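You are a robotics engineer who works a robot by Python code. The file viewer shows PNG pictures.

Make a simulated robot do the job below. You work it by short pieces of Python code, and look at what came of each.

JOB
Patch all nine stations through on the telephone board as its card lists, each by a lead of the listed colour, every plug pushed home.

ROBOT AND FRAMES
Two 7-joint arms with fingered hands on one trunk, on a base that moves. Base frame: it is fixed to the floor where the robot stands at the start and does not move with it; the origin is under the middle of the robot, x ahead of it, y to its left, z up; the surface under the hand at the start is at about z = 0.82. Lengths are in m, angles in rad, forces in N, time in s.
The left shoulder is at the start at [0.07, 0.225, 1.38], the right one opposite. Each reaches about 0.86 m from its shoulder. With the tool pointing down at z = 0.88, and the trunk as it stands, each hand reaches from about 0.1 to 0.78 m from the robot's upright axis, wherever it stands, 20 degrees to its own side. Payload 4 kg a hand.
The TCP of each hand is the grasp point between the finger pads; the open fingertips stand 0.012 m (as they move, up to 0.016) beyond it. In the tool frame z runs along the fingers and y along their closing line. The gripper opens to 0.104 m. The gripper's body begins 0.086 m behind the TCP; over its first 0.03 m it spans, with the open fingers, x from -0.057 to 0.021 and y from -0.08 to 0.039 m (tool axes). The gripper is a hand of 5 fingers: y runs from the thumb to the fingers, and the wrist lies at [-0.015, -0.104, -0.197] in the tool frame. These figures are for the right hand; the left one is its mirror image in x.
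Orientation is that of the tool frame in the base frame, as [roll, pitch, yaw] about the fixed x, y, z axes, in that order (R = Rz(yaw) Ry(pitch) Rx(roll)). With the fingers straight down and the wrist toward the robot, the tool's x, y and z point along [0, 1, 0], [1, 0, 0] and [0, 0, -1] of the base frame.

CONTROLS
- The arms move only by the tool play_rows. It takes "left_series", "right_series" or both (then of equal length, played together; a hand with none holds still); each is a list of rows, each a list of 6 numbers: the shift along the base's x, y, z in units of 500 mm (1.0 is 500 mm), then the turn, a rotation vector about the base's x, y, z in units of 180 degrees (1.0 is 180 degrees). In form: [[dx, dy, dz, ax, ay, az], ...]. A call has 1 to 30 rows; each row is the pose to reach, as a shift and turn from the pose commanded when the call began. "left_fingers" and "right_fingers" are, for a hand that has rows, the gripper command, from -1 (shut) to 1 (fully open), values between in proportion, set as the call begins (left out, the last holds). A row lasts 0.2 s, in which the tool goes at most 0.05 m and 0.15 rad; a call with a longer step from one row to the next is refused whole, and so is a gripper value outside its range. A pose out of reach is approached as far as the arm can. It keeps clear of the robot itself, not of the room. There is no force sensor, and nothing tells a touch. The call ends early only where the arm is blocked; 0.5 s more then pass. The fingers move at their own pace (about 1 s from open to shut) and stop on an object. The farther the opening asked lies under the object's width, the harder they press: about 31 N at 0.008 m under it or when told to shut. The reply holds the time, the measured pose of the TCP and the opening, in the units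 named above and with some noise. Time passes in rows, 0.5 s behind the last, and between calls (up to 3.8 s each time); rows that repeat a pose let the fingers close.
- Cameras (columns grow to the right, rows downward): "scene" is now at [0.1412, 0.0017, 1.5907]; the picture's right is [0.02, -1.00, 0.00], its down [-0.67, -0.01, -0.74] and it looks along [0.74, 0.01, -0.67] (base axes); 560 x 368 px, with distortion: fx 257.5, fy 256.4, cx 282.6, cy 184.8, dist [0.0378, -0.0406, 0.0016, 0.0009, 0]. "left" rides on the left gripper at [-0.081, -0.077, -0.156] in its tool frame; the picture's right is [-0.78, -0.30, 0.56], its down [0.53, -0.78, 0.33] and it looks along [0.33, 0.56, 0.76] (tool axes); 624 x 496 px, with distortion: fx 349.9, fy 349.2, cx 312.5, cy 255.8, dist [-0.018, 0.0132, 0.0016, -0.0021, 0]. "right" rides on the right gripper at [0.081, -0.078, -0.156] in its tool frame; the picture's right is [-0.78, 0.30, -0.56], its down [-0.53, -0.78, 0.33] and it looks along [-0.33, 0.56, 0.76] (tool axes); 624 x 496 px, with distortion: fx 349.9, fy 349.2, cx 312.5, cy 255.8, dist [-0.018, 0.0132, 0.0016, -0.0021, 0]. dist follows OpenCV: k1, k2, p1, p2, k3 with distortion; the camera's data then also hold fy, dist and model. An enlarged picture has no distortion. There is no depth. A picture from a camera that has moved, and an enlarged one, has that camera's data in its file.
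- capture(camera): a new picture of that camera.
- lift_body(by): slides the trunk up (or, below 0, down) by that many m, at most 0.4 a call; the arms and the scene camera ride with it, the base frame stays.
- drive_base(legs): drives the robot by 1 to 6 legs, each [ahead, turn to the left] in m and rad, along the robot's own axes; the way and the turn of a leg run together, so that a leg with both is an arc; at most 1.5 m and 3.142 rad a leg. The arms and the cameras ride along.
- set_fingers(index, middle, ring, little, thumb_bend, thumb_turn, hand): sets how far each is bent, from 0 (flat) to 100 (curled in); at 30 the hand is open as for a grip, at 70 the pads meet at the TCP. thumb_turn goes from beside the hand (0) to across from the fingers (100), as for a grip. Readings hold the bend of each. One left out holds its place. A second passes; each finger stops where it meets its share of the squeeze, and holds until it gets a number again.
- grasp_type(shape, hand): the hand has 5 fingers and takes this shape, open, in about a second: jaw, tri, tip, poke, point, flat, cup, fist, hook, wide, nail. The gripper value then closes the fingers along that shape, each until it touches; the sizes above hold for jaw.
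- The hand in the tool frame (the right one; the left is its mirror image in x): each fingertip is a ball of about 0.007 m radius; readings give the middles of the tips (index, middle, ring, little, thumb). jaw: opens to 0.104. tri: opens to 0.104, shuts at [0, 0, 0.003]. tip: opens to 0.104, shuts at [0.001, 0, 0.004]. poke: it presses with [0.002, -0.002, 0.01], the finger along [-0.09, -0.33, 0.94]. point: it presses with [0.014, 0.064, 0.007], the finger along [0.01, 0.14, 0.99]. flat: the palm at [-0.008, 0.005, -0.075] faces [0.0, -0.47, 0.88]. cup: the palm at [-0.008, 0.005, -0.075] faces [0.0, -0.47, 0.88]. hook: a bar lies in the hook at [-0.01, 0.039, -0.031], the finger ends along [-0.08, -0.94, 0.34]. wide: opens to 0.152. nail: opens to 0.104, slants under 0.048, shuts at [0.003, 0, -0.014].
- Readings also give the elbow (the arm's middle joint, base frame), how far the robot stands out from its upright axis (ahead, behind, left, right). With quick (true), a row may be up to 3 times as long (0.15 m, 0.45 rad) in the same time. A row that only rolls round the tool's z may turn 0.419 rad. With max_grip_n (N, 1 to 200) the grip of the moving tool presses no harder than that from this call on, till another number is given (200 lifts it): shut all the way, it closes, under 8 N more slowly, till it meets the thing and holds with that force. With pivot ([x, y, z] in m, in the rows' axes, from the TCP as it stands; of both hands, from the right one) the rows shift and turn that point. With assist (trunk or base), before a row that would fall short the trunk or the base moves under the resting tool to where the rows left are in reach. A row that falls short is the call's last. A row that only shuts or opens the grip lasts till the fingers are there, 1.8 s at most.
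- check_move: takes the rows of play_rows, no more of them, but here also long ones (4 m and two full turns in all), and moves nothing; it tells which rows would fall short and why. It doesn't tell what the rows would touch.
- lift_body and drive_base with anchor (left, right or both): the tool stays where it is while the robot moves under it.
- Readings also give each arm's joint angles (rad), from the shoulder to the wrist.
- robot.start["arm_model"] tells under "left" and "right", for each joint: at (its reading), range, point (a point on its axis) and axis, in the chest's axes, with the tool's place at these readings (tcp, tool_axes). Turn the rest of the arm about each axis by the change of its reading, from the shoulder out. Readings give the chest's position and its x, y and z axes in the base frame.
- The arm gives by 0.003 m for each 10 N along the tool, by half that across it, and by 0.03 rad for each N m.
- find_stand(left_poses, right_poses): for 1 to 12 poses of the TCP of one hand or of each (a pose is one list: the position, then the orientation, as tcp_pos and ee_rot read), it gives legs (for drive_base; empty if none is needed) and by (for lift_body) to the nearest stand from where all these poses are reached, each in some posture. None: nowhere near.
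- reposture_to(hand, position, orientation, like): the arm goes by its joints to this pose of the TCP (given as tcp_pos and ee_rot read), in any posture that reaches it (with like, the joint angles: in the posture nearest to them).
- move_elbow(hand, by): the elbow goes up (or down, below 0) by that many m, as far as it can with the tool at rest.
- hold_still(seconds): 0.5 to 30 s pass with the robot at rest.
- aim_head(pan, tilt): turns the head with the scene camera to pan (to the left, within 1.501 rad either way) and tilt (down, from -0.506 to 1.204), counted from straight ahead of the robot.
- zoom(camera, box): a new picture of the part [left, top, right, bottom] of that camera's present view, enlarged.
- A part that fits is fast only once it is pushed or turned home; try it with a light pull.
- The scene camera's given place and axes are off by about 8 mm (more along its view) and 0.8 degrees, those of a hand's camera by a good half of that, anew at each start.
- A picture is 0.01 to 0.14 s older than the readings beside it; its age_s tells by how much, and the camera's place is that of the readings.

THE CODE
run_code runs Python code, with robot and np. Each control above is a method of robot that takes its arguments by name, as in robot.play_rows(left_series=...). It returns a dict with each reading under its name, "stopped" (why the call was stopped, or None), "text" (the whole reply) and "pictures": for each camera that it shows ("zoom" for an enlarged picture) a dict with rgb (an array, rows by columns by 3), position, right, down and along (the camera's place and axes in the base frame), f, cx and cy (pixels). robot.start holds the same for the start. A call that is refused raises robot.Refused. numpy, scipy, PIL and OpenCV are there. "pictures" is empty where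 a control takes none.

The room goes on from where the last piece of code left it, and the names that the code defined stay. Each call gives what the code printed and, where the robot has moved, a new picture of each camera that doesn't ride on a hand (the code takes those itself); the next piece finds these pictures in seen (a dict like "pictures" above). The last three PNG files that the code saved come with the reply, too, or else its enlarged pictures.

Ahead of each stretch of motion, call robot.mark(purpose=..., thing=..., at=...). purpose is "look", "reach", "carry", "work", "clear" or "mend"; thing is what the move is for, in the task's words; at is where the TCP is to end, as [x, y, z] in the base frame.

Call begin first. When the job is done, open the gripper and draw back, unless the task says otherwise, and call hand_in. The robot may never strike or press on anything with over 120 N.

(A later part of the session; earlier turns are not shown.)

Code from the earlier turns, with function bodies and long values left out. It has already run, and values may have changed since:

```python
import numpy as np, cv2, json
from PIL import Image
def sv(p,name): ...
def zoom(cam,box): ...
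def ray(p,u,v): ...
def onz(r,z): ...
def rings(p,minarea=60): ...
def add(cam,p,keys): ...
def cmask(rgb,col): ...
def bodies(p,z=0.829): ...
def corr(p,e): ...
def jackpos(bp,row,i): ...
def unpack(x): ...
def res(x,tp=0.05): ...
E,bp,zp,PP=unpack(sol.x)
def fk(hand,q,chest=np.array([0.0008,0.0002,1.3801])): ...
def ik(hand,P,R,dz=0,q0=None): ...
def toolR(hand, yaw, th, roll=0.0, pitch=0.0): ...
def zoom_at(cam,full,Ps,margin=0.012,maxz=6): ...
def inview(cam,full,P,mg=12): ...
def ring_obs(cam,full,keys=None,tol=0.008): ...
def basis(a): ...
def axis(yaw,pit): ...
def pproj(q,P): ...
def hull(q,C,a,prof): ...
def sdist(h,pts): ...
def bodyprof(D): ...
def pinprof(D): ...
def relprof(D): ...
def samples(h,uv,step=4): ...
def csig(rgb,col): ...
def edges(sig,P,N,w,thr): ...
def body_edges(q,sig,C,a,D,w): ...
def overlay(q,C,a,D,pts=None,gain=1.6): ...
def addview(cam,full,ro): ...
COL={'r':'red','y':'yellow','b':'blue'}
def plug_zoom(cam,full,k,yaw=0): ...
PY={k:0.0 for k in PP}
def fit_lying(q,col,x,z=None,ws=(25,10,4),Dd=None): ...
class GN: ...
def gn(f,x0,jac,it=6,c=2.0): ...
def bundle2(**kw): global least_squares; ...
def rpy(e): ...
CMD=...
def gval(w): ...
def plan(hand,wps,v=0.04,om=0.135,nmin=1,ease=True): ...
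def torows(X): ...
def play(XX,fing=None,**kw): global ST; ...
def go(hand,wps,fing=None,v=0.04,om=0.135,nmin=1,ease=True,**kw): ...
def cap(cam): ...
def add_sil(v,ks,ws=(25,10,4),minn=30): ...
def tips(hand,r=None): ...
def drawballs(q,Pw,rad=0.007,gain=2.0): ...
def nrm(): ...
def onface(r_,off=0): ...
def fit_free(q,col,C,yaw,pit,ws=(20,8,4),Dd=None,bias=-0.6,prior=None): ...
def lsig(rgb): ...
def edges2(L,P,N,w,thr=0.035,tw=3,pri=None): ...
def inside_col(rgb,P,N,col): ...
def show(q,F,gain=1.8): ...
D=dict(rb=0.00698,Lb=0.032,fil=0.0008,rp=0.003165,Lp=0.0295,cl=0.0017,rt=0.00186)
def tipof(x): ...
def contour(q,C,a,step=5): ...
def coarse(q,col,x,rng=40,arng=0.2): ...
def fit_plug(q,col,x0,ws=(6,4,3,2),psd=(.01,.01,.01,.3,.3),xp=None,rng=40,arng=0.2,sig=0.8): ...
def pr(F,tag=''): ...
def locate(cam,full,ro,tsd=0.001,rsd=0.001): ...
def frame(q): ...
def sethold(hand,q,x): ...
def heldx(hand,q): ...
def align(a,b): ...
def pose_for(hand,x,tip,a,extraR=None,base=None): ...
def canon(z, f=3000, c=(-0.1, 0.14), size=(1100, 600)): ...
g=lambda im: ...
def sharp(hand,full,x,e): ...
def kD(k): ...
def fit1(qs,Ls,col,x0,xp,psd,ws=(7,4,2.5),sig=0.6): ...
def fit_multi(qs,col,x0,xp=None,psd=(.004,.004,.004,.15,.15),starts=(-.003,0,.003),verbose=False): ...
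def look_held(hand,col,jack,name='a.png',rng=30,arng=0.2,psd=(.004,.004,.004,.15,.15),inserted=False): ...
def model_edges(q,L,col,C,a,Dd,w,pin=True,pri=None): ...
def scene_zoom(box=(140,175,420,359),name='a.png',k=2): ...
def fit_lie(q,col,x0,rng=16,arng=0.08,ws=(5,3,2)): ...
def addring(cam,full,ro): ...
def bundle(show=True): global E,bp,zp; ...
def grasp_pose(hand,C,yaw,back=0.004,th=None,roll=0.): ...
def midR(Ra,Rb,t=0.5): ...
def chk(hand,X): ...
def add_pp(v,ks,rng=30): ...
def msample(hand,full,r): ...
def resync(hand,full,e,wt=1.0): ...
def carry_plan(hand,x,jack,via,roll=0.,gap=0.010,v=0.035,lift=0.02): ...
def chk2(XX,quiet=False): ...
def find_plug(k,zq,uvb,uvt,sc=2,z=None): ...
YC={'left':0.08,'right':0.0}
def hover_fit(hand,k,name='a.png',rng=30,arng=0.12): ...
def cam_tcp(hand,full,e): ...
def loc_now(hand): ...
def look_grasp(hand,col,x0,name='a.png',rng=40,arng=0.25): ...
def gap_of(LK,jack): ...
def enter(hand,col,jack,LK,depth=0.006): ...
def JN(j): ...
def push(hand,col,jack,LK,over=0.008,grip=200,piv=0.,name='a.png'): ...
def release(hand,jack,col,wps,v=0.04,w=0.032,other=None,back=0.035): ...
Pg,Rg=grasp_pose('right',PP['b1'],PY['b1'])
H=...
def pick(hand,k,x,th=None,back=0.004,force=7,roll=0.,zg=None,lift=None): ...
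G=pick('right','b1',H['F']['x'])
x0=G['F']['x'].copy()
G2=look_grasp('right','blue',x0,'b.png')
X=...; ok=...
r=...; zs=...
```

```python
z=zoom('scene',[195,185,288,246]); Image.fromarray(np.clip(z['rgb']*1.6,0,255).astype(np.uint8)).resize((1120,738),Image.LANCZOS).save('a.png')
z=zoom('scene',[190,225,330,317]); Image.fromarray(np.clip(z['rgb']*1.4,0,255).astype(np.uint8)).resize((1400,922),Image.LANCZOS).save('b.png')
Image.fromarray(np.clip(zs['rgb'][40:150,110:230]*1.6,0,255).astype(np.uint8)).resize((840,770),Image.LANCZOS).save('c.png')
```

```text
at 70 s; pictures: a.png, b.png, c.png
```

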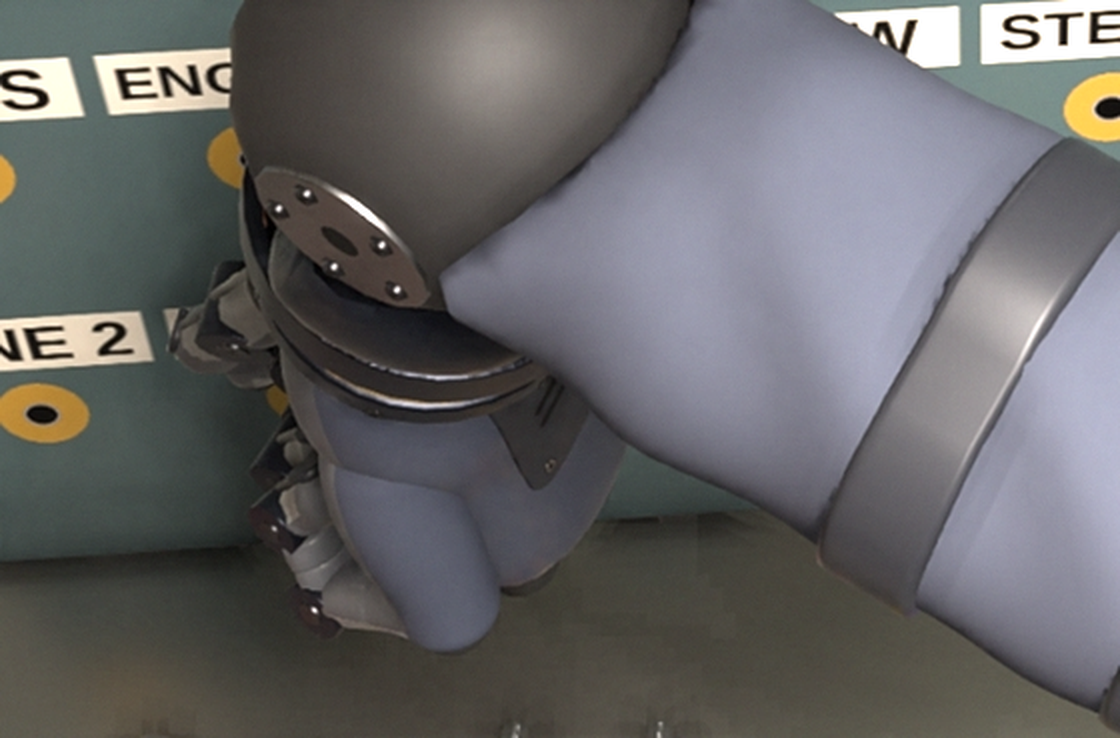

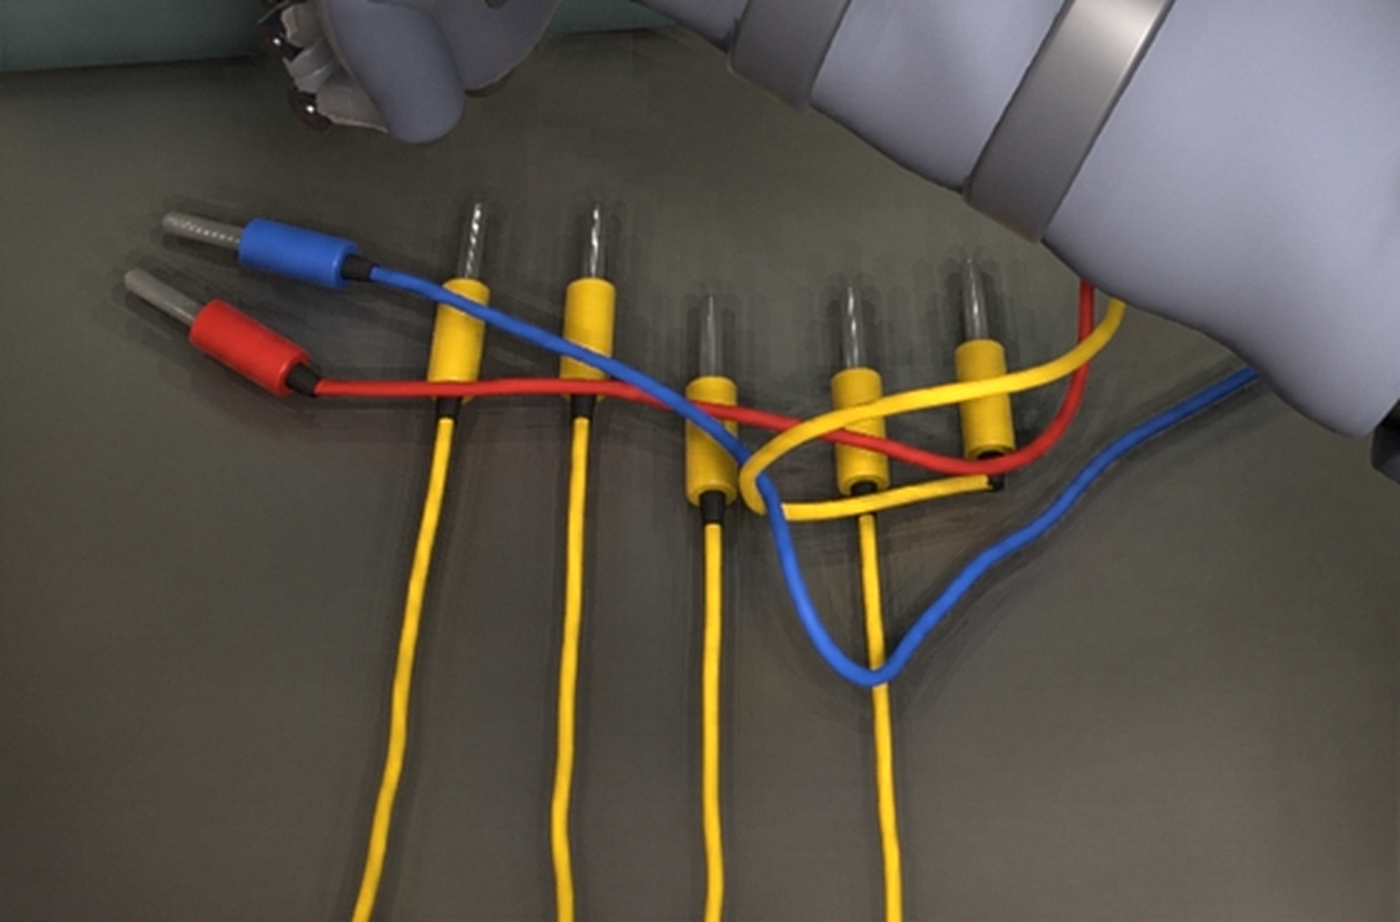

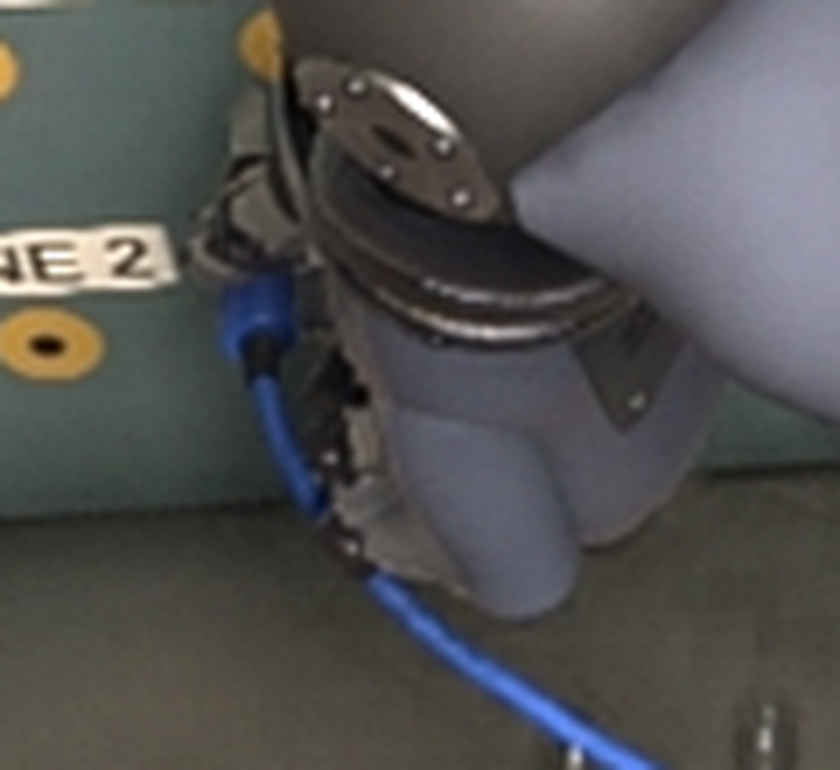

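```python
robot.mark(purpose='mend',thing='grip for the dropped blue plug',at=CMD['right'][0].tolist())
r=robot.grasp_type(shape='nail',hand='right'); ST=r; print(tips('right'),r['right_bend'],r['right_grip_width'])
Pn=np.array([0.545,0.165,0.945])
X=plan('right',[(Pn,None)],v=0.02,nmin=4)
r=play({'right':X},{'right':gval(0.026)}); print(tips('right'),r['right_bend'])
full=cap('right'); z=zoom('right',[215,225,395,368]); Image.fromarray(np.clip(z['rgb']*2.2,0,255).astype(np.uint8)).resize((936,744),Image.LANCZOS).save('a.png')
z=zoom('scene',[190,195,283,256]); Image.fromarray(np.clip(z['rgb']*1.6,0,255).astype(np.uint8)).resize((1120,738),Image.LANCZOS).save('b.png'); zh=corr(z,E['scene'])
```

```text
[[-0.0004  0.0535  0.0039]
 [-0.0095 -0.0031 -0.0466]
 [-0.0252 -0.0064 -0.0562]
 [-0.0373 -0.0086 -0.0619]
 [ 0.0002 -0.0557  0.0036]] [34.0, 93.0, 95.0, 96.0, 32.0, 98.0] 0.0958
right rows 4 tcp [0.5463, 0.164, 0.9453] err mm [ 1.3 -1.   0.3] rot [-0.002 -0.002  0.002] w 0.0385 q [ 0.83 -0.04 -1.11  1.44  0.51 -1.44  3.02]
["right joints allow a turn about the tool's z of: [0.349, -5.061]"]
[[ 0.0018  0.0243 -0.0136]
 [-0.0095 -0.0031 -0.0466]
 [-0.0252 -0.0064 -0.0562]
 [-0.0361 -0.0069 -0.062 ]
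 [ 0.0018 -0.0239 -0.0157]] [68.0, 93.0, 95.0, 96.0, 43.0, 100.0]
at 73 s; pictures: scene, a.png, b.png
```

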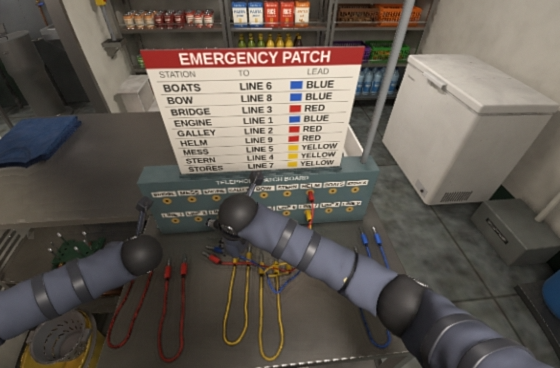

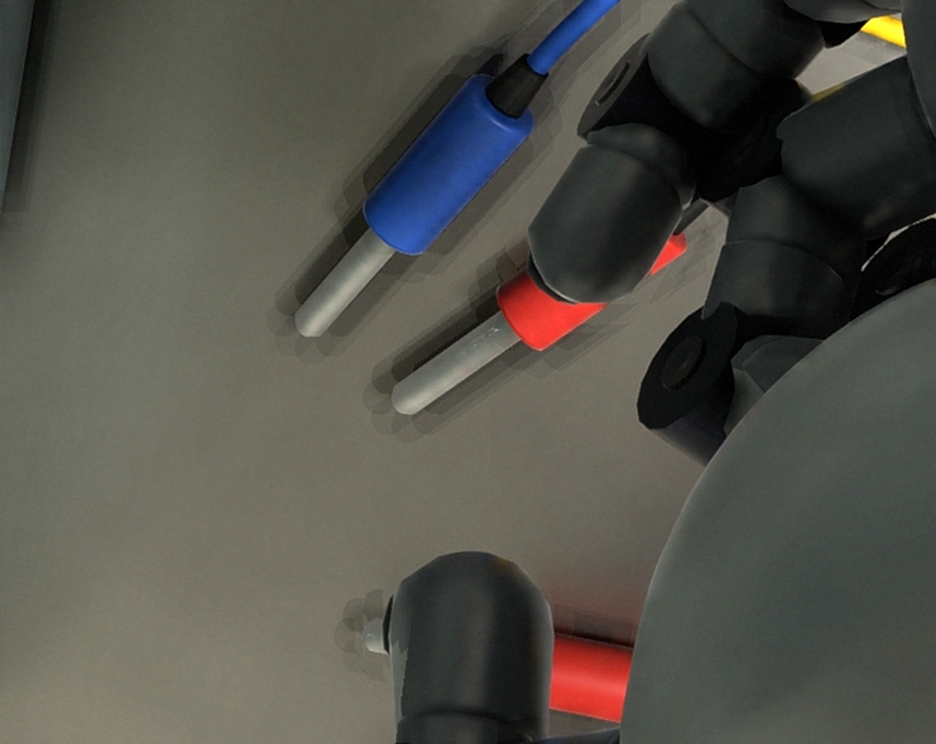

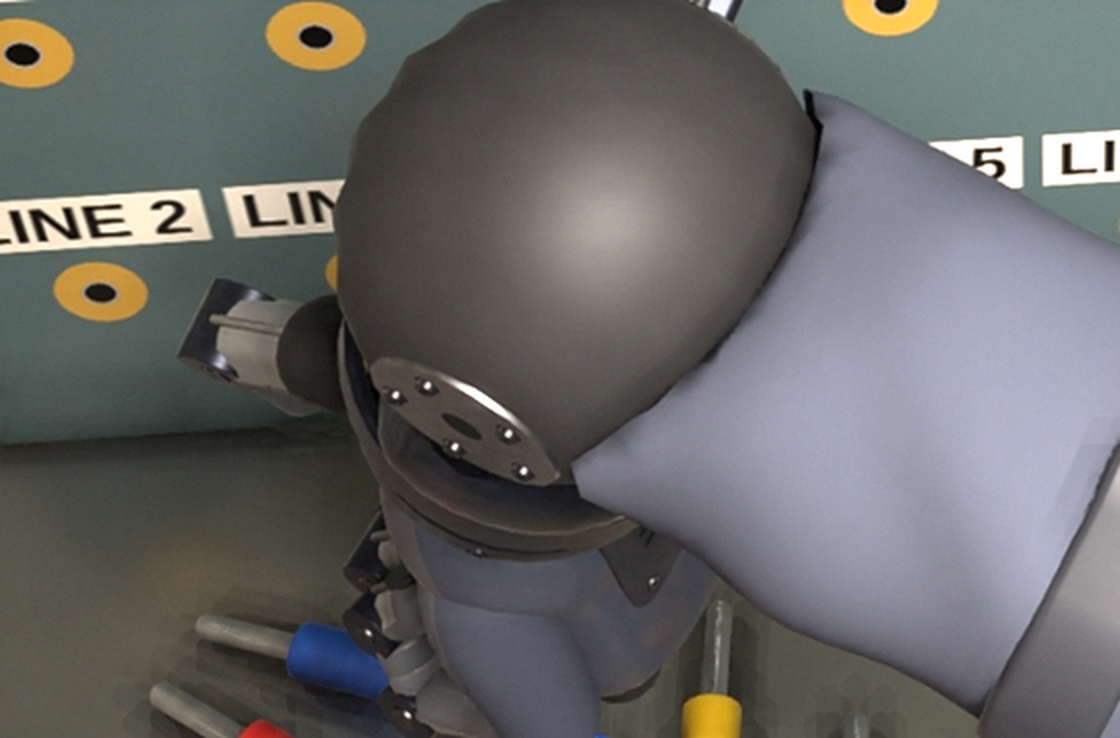

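```python
full,e=loc_now('right'); Pt_=cam_tcp('right',full,e); Rt_=rpy(ST['right_ee_rot'])
def intool(q,uv,xv):
    o,d=ray(q,*uv); o=Rt_.T@(o-Pt_); d=Rt_.T@d; return o+d*(xv-o[0])/d[0]
for nm,uv,xv in (('mid',(365,575),-0.017),('mid edge',(345,575),-0.017),('ring',(368,632),-0.034),('ring edge',(343,640),-0.034),('little',(408,715),-0.048),('little edge',(388,722),-0.048),('thumb IP',(226,368),-0.007),('thumb edge',(179,355),-0.007),('thumb tip',(300,400),0)):
    print(nm,intool(zh,(uv[0]/2,uv[1]/2),xv))
z=zoom('right',[215,225,395,368]); qh=corr(z,E['right']+e)
for nm,uv,xv in (('mid DIP',(683,362),-0.003),('mid DIP edge',(645,405),-0.003),('idx DIP',(612,85),0.008),('idx tip',(590,255),0.002),('idx nail',(545,288),0.002),('th tip',(470,610),0.002)):
    print(nm,intool(qh,(uv[0]/1.5,uv[1]/1.5),xv))
Tw=Pt_+tips('right')@Rt_.T
Image.fromarray(drawballs(qh,Tw,gain=2.2)).resize((936,744),Image.LANCZOS).save('a.png')
Image.fromarray(drawballs(zh,Tw,gain=1.6)).resize((1120,738),Image.LANCZOS).save('b.png')
Lf=cap('left'); sv(Lf,'c.png')
```

```text
seen tcp [0.5442 0.165  0.9454] -CMD mm [-0.8  0.   0.4] 9
mid [-0.017   0.0286  0.0127]
mid edge [-0.017   0.0297  0.0212]
ring [-0.034   0.0166 -0.0151]
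ring edge [-0.034   0.0229  0.001 ]
little [-0.048   0.0223 -0.0321]
little edge [-0.048   0.0284 -0.0184]
thumb IP [-0.007  -0.0452 -0.0209]
thumb edge [-0.007  -0.0501 -0.0109]
thumb tip [ 0.     -0.0189 -0.0082]
mid DIP [-0.003   0.0045 -0.0288]
mid DIP edge [-0.003   0.0008 -0.0242]
idx DIP [ 0.008   0.0385 -0.0162]
idx tip [ 0.002   0.0201 -0.0126]
idx nail [ 0.002   0.0184 -0.005 ]
th tip [ 0.002  -0.0219 -0.0123]
at 73 s; pictures: a.png, b.png, c.png
```

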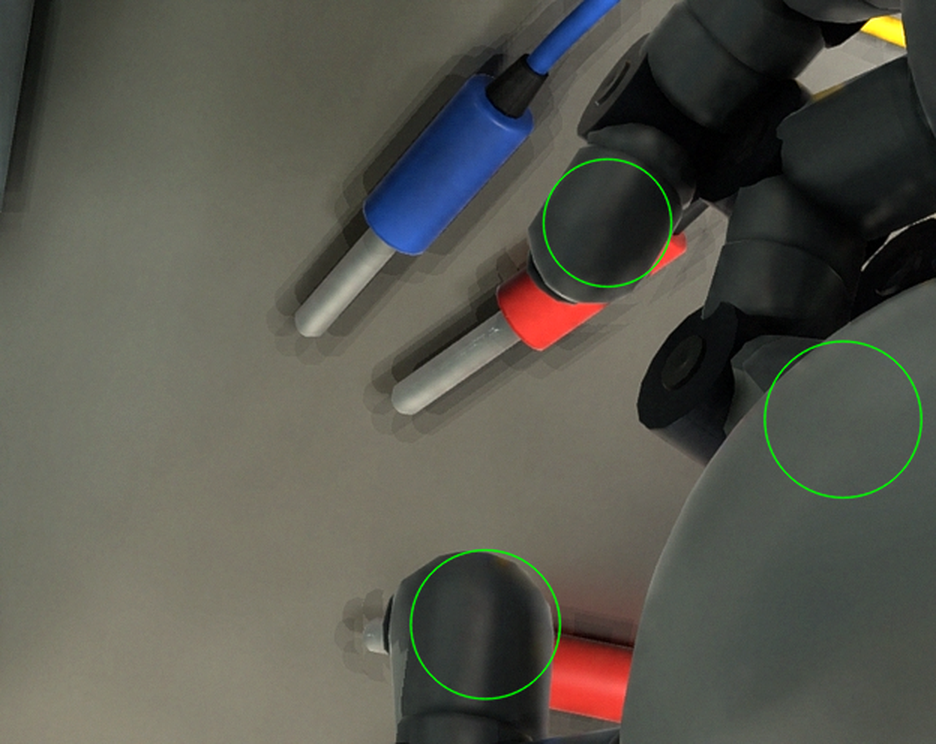

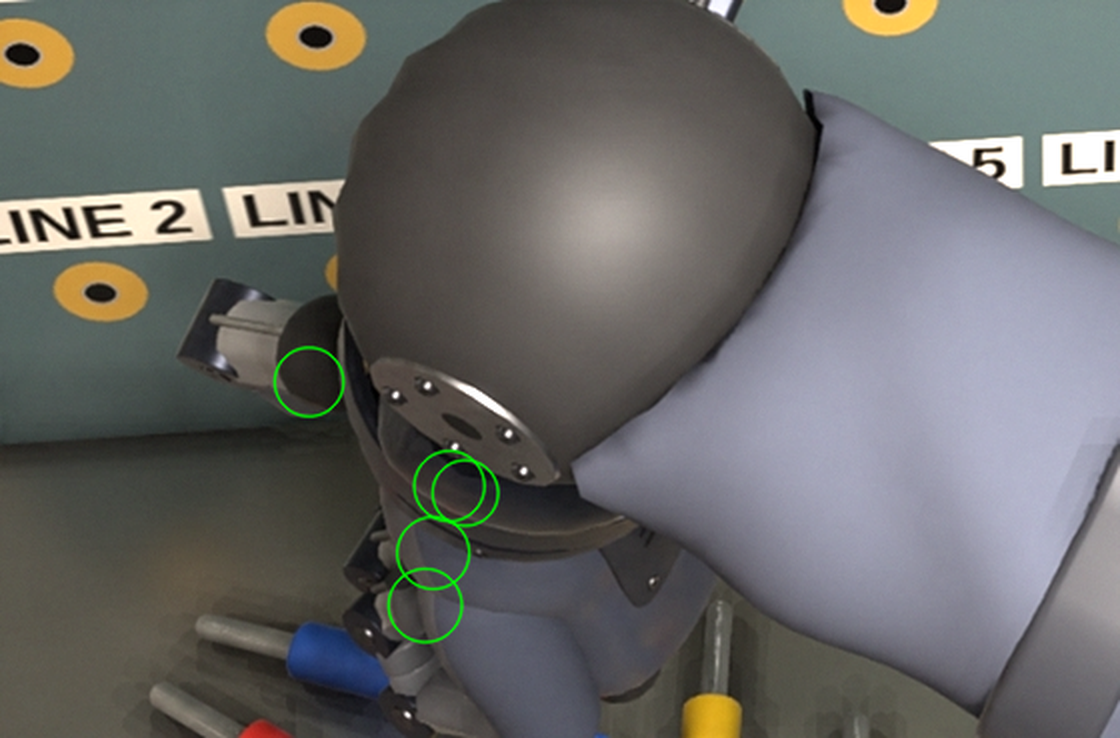

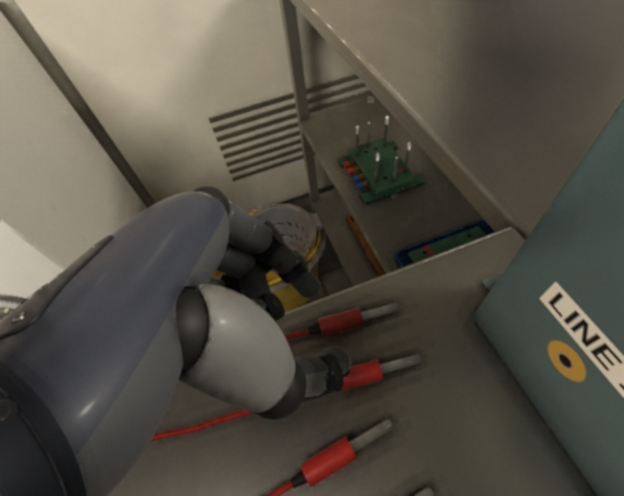

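```python
def fit_two(k,x0,hand,full,e,rng=25):
    col=COL[k[0]]; a=axis(x0[3],0); sf=cap('scene')
    qh=corr(zoom_at(hand,full,[x0[:3]-a*0.02,tipof(x0)],0.012),E[hand]+e)
    x1=coarse(qh,col,x0,rng,0.2); F=fit_multi([qh],col,x1,psd=(.005,.005,.004,.2,.15)); pr(F,k); print(F['parts'])
    return F,overlay(qh,F['x'][:3],axis(*F['x'][3:5]),D,None,1.8)
C=onz(ray(qh,447/1.5,165/1.5),0.83); T=onz(ray(qh,305/1.5,328/1.5),0.825); print(C,T)
Fb,im1=fit_two('b1',np.r_[C,np.arctan2(T[1]-C[1],T[0]-C[0]),-0.1],'right',full,e)
Fr,im2=fit_two('r5',np.r_[PP['r5'],0.83,PY['r5'],-0.1],'right',full,e)
Image.fromarray(np.hstack([im1,im2])).save('a.png'); sv(full,'b.png')
```

```text
[0.5655 0.1827 0.83  ] [0.5795 0.2249 0.825 ]
b1 [ 0.5655  0.1828  0.8299  1.2509 -0.128 ] tip [0.5797 0.2256 0.8241] 156 101 0.07
{'side': (125, 125), 'front': (17, 35), 'rear': (14, 14), 'pin': (84, 84), 'tip': (17, 17)}
r5 [ 0.5361  0.1911  0.8287  1.0532 -0.0138] tip [0.5586 0.2307 0.8281] 89 114 0.09
{'side': (54, 54), 'front': (29, 35), 'rear': (6, 6), 'pin': (97, 97), 'tip': (17, 17)}
at 73 s; pictures: a.png, b.png
```

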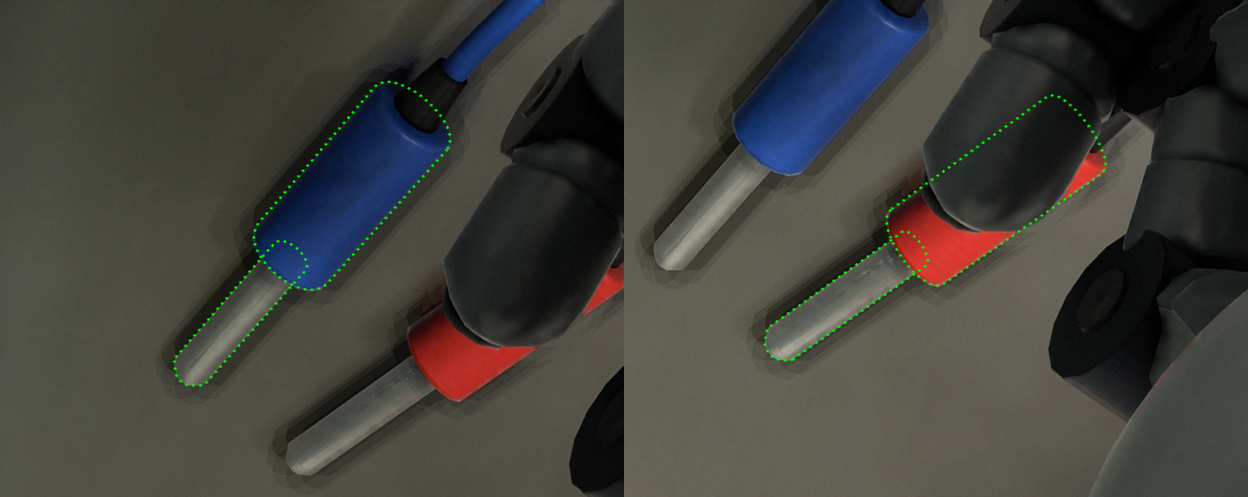

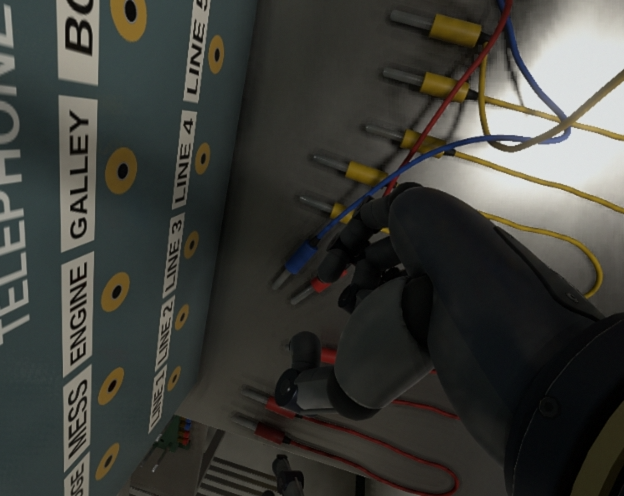

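```python
PP['b1']=Fb['x'][:2]; PY['b1']=Fb['x'][3]; PP['r5']=Fr['x'][:2]; PY['r5']=Fr['x'][3]
YC['right']=-0.02; th1=np.radians(24)
Pg,Rg=grasp_pose('right',PP['b1'],PY['b1']+YC['right'],th=th1)
X=plan('right',[([0.55,0.17,0.915],midR(CMD['right'][1],Rg,0.6)),(Pg+[0,0,0.03],Rg)],v=0.035)
if chk2({'right':X}):
    robot.mark(purpose='mend',thing='dropped plug of the blue lead',at=Pg.tolist())
    ST=robot.grasp_type(shape='tip',hand='right')
    r=play({'right':X},{'right':gval(0.024)})
    H=hover_fit('right','b1'); sv(H['full'],'b.png'); zs=scene_zoom(name='c.png')
```

```text
OK
right rows 13 tcp [0.5645, 0.1776, 0.8629] err mm [-0.1  0.4  0.7] rot [-0.    -0.003  0.002] w 0.0228 q [ 1.05 -0.12 -1.66  1.15  0.32 -1.15  2.09]
["right joints allow a turn about the tool's z of: [0.524, -2.269]"]
rings ['T3', 'T4', 'T5', 'B1', 'B2', 'B3', 'B5', 'B6'] e [ 0.0001 -0.0005  0.0009  0.0002 -0.0008 -0.0011] res 0.7
lying [0.5664 0.1831 0.8273 1.3014 0.    ] {'side': (59, 80), 'front': (6, 17), 'rear': (11, 12), 'pin': (104, 106), 'tip': (3, 5)} moved [0.0009 0.0003 0.     0.0505 0.    ]
free [ 0.5656  0.1831  0.8289  1.2501 -0.1214] tip [0.5799 0.2259 0.8234] 119 118 0.22
true-CMD mm [ 0.3 -0.7  0.2]
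at 77 s; pictures: scene, a.png, b.png, c.png
```

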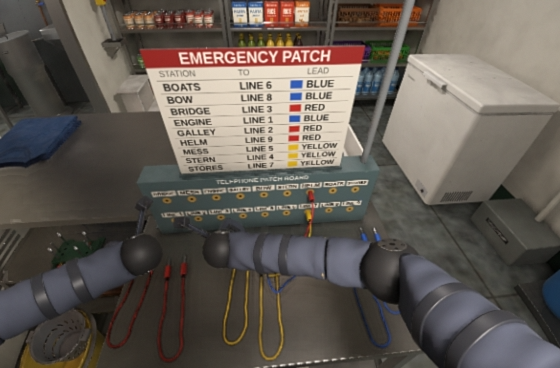

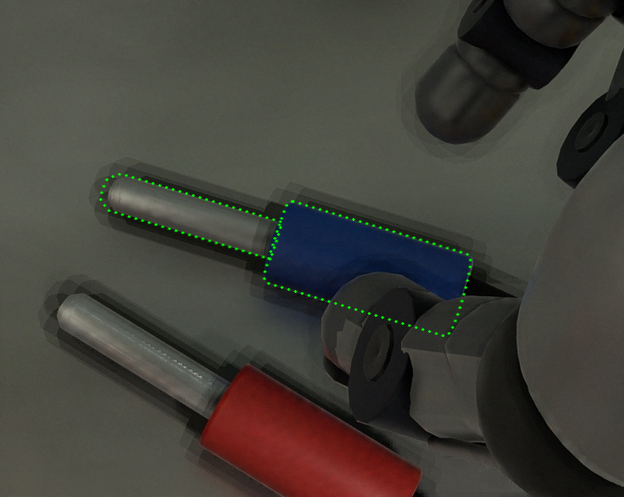

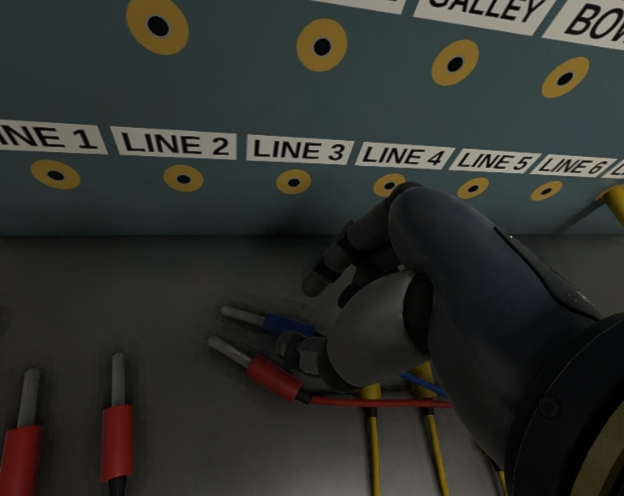

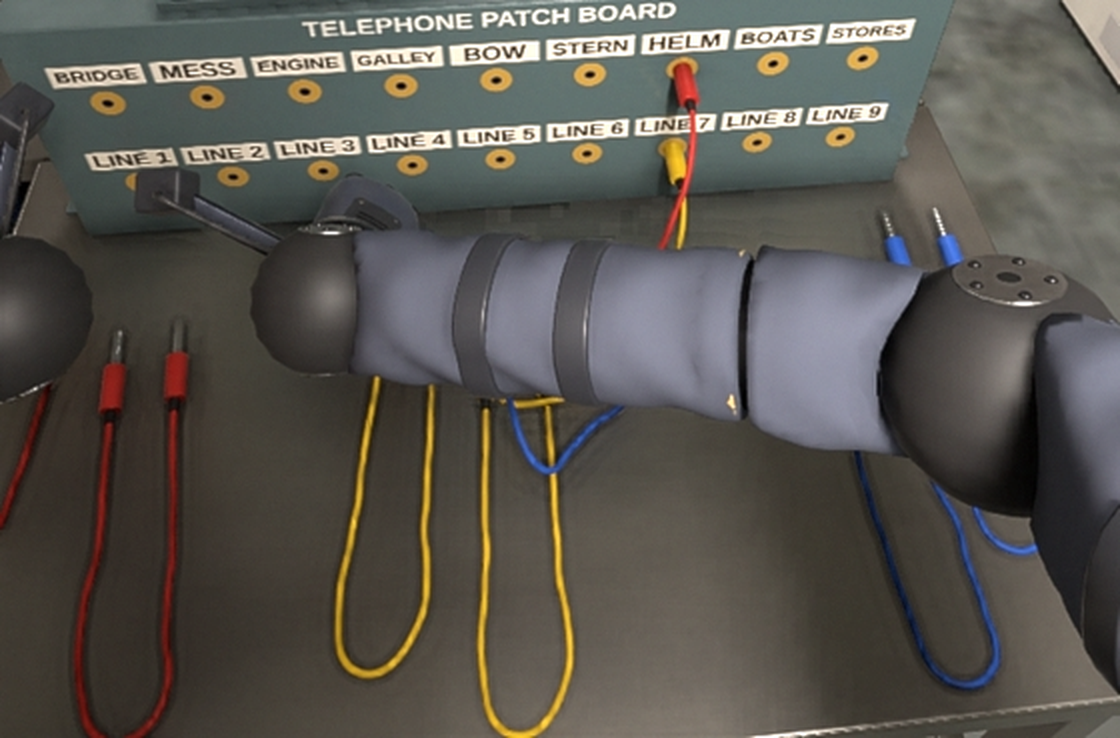

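```python
addring('right',H['full'],H['ro']); bundle(False)
x=H['F2']['x'].copy(); x[:2]+=0.001*np.array([np.sin(x[3]),-np.cos(x[3])])
G=pick('right','b1',x,th=th1,back=0.005,force=15)
X,Pt=carry_plan('right',G['F']['x'],('T',3),[([0.55,0.175,0.91],0.5)],roll=np.radians(50),lift=0.02,v=0.035); print(len(X)); chk2({'right':X})
```

```text
cost 56.7 566 bp [ 0.6577  0.0556  0.8804  0.1047  0.066   0.085  -0.0004] zp 0.8274
right rows 4 tcp [0.5658, 0.1765, 0.8331] err mm [0.5 0.2 0.9] rot [ 0.004 -0.002  0.001] w 0.0228 q [ 0.96 -0.14 -1.62  1.06  0.24 -1.09  2.06]
["right joints allow a turn about the tool's z of: [0.349, -2.094]"]
right rows 2 tcp [0.5659, 0.1767, 0.8331] err mm [0.6 0.4 0.9] rot [ 0.003 -0.001 -0.002] w 0.0066 q [ 0.96 -0.14 -1.62  1.05  0.24 -1.09  2.06]
["right joints allow a turn about the tool's z of: [0.349, -2.094]"]
[[ 0.0009  0.0115  0.0039]
 [ 0.0003 -0.0134  0.0027]] 79.4
seen tcp [0.565  0.1768 0.8327] -CMD mm [-0.4  0.5  0.5] 5
grasp [ 0.5659  0.1826  0.8295  1.2564 -0.1109] tip [0.5799 0.2256 0.8245] 350 326 0.22
 k 0.999 {'side': (224, 245), 'front': (91, 105), 'rear': (35, 35), 'pin': (297, 297), 'tip': (29, 29)} moved [-0.0007 -0.0001  0.0006  0.0063  0.0105]
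 pads mid: along -4.0 above axis 0.0 mm
13
OK
at 79 s; pictures: scene, a.png
```

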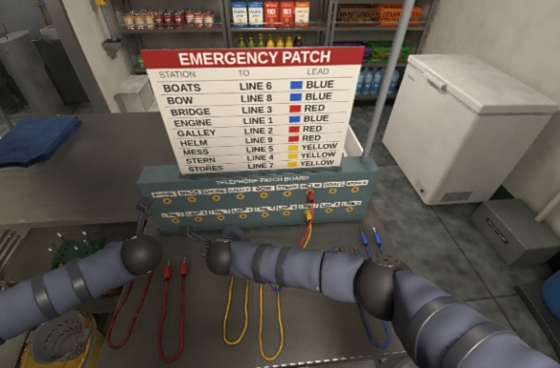

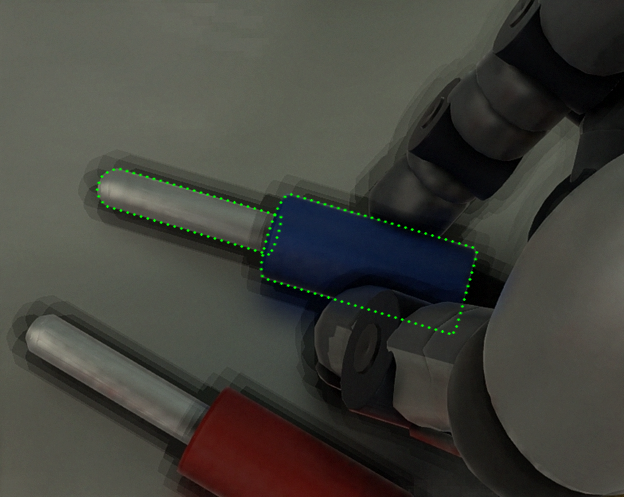

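```python
robot.mark(purpose='carry',thing='blue plug to ENGINE',at=Pt.tolist())
r=play({'right':X}); print(tips('right')[[0,4]])
LK=look_held('right','blue',('T',3),rng=50,arng=0.3); sv(LK['full'],'b.png')
```

```text
right rows 13 tcp [0.583, 0.1778, 0.9671] err mm [ 0.6 -0.2  1.4] rot [ 0.    -0.002  0.001] w 0.0088 q [ 1.01 -0.16 -1.18  1.2   0.56 -1.49  3.01]
["right joints allow a turn about the tool's z of: [0.349, -3.491]"]
[[ 0.0008  0.0114  0.004 ]
 [ 0.0004 -0.0119  0.0029]]
rings ['T1', 'T2', 'T3', 'T4', 'T5', 'B1', 'B2', 'B3', 'B4', 'B5'] e [-0.0012  0.0019 -0.0002 -0.0009 -0.0012  0.0005] res 0.3
held [0.5874 0.1816 0.965  0.1154 0.0016] tip [0.6326 0.1868 0.9651] 205 279 0.35
 k 0.987 {'side': (89, 246), 'front': (92, 105), 'rear': (24, 35), 'pin': (260, 290), 'tip': (19, 19)} change in hand [ 0.     -0.0005  0.0001  0.0062  0.0017]
 tip-jack mm: along -11.2 left 1.1 up -0.2 | yaw err 0.011 pitch 0.002
at 83 s; pictures: scene, a.png, b.png
```

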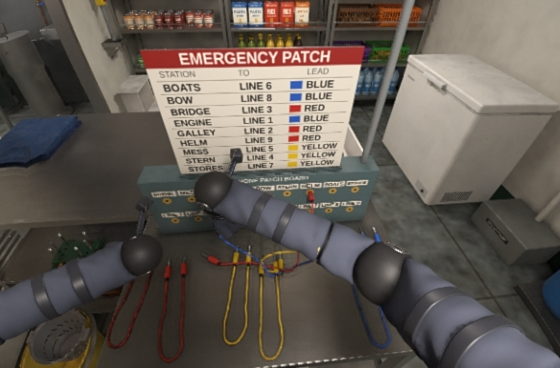

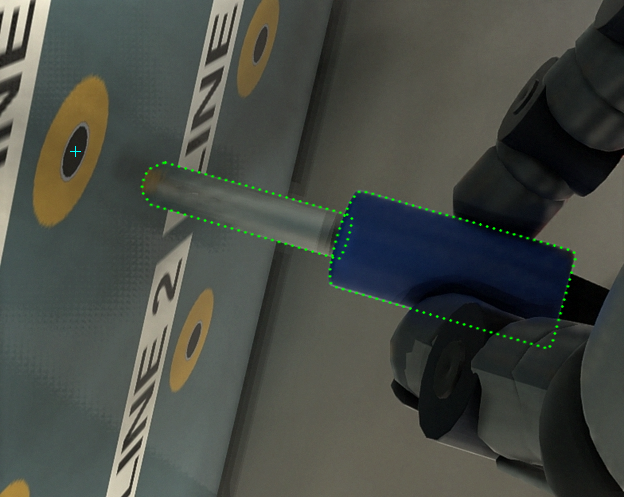

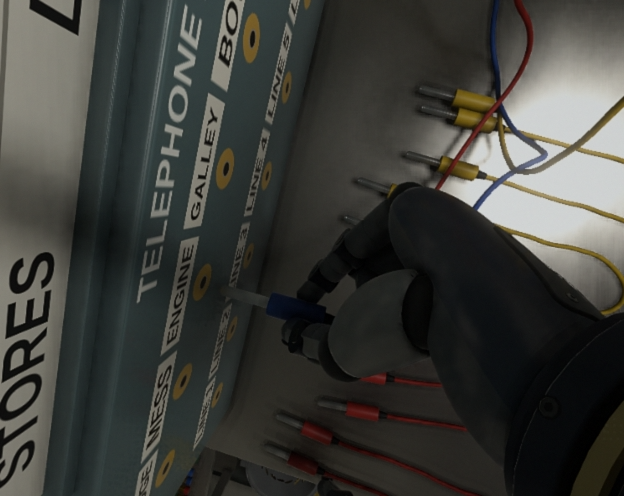

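```python
n=nrm(); Pa,Ra=pose_for('right',LK['F']['x'],jackpos(bp,'T',3)+n*0.038,n)
if chk2({'right':plan('right',[(Pa,Ra)],v=0.008)}):
    LK=enter('right','blue',('T',3),LK)
    if gap_of(LK,('T',3))>0.004:
        LK=push('right','blue',('T',3),LK,name='b.png')
```

```text
OK
right rows 4 tcp [0.5997, 0.1798, 0.9654] err mm [ 0.1  0.6 -0.5] rot [-0.    -0.004  0.002] w 0.0088 q [ 1.06 -0.17 -1.22  1.12  0.61 -1.44  3.  ]
["right joints allow a turn about the tool's z of: [0.349, -3.142]"]
rings ['T2', 'T4', 'T5', 'B1', 'B2', 'B3', 'B4', 'B5'] e [-0.0006  0.0012 -0.0002 -0.0006 -0.0001  0.0002] res 0.6
held [0.6045 0.1829 0.9649 0.085  0.0577] tip [0.6498 0.1867 0.9675] 303 229 0.39
 k 0.963 {'side': (164, 214), 'front': (103, 104), 'rear': (36, 36), 'pin': (229, 257), 'tip': (0, 0)} change in hand [ 0.0003  0.     -0.0002 -0.0224  0.0555]
 tip-jack mm: along 5.9 left -0.8 up 2.2 | yaw err -0.020 pitch 0.058
right rows 8 tcp [0.6237, 0.1825, 0.9668] err mm [-1.3  0.7  0.6] rot [-0.001 -0.003  0.001] w 0.0078 q [ 1.19 -0.19 -1.37  0.97  0.8  -1.31  3.01]
["right joints allow a turn about the tool's z of: [0.349, -2.793]"]
[[ 0.0008  0.0114  0.004 ]
 [ 0.0001 -0.0101  0.0021]]
rings ['T2', 'T4', 'T5', 'B4', 'B5'] e [-0.0001  0.0008 -0.0007  0.0009 -0.0005 -0.    ] res 0.3
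held [0.6278 0.1847 0.9653 0.0981 0.0501] tip [0.6731 0.1892 0.9675] 285 0 0.31
 k 0.975 {'side': (173, 233), 'front': (83, 103), 'rear': (29, 32), 'pin': (0, 0), 'tip': (0, 0)} change in hand [-0.0012 -0.0013 -0.0005  0.0132 -0.0065]
 tip-jack mm: along 29.3 left -0.8 up 2.2 | yaw err -0.007 pitch 0.050
at 86 s; pictures: scene, a.png, b.png
```

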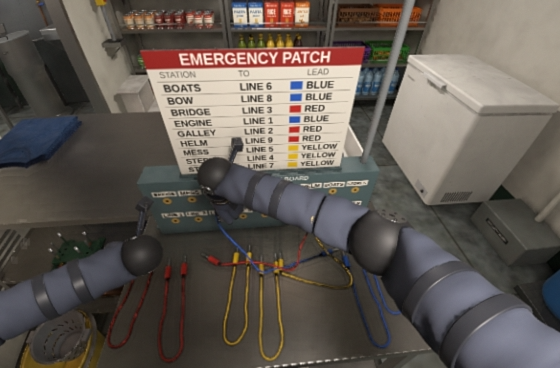

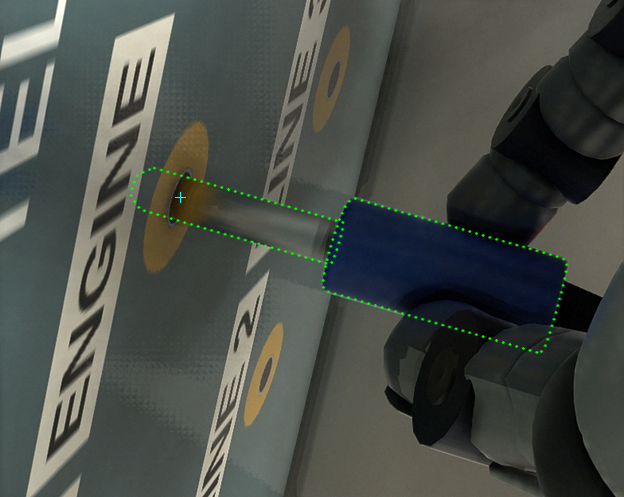

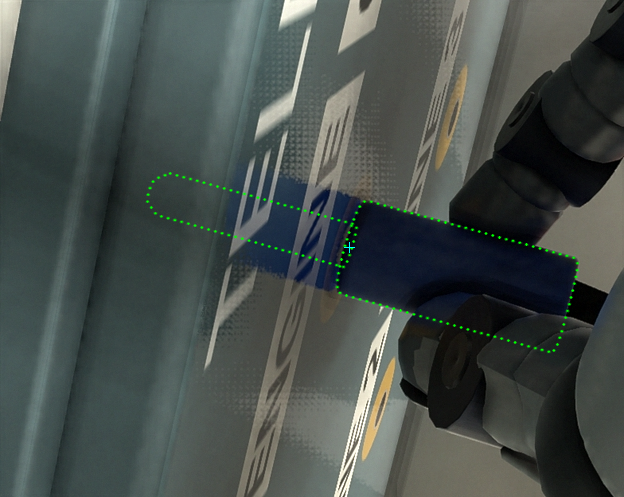

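```python
def repush(hand,col,jack,d=0.009,name='b.png'):
    n=nrm(); X=np.zeros((4,6)); X[:,:3]=np.outer([d*0.6,d,d,0.001],n)
    r=play({hand:X}); return look_held(hand,col,jack,inserted=True,rng=20,arng=0.08,name=name)
LK=repush('right','blue',('T',3))
z=zoom_at('right',LK['full'],jackpos(bp,'T',3)-n*0.008,0.005); Image.fromarray(np.clip(z['rgb']*2.5,0,255).astype(np.uint8)).save('a.png')
```

```text
right rows 4 tcp [0.6242, 0.1829, 0.967] err mm [-1.8  1.   0.8] rot [-0.    -0.004  0.002] w 0.0078 q [ 1.18 -0.2  -1.36  0.97  0.79 -1.31  3.01]
["right joints allow a turn about the tool's z of: [0.349, -2.793]"]
rings ['T2', 'T4', 'T5', 'B5'] e [-0.0011  0.0016  0.0005  0.0006  0.0005  0.0005] res 0.7
held [0.6285 0.1849 0.9652 0.0934 0.0541] tip [0.6737 0.1891 0.9676] 299 0 0.26
 k 0.975 {'side': (173, 230), 'front': (95, 102), 'rear': (31, 32), 'pin': (0, 0), 'tip': (0, 0)} change in hand [-0.     -0.0003 -0.0003 -0.0055  0.0039]
 tip-jack mm: along 29.9 left -0.9 up 2.3 | yaw err -0.011 pitch 0.054
at 87 s; pictures: scene, b.png, a.png
```

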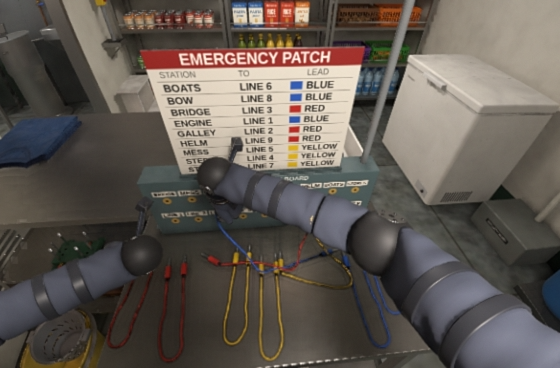

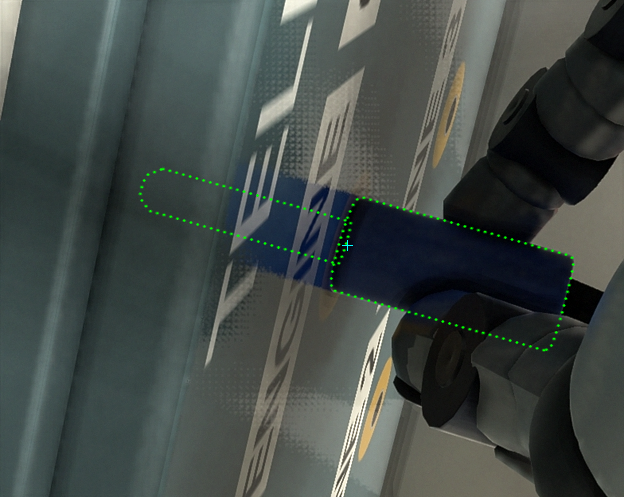

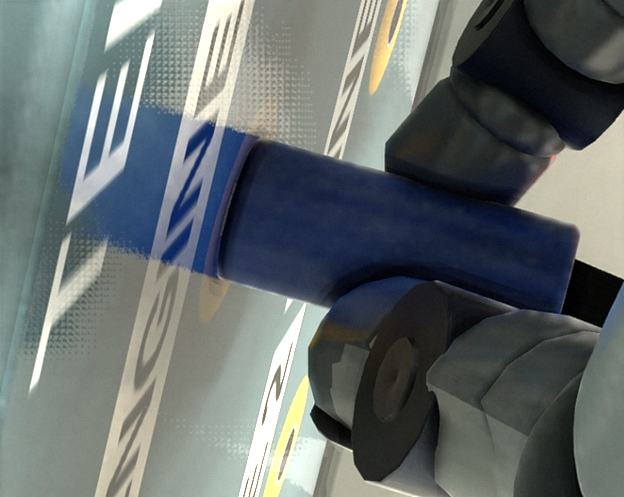

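```python
R0_=CMD['right'][1]; Rn=toolR('right',0.15,np.radians(30),np.radians(20))
r=release('right',('T',3),'blue',[([0.52,0.05,1.01],R0_),([0.48,-0.15,0.98],midR(R0_,Rn,0.5)),([0.47,-0.30,0.94],Rn)],v=0.045)
zs=scene_zoom((190,195,390,326),name='c.png',k=3)
```

```text
OK
right rows 15 tcp [0.4709, -0.3006, 0.9396] err mm [ 0.9 -0.6 -0.4] rot [0.002 0.    0.005] w 0.0342 q [ 0.52  1.13 -0.92  2.21  0.52 -1.49  2.66]
["right joints allow a turn about the tool's z of: [0.873, -1.745]"]
at 91 s; pictures: scene, c.png
```

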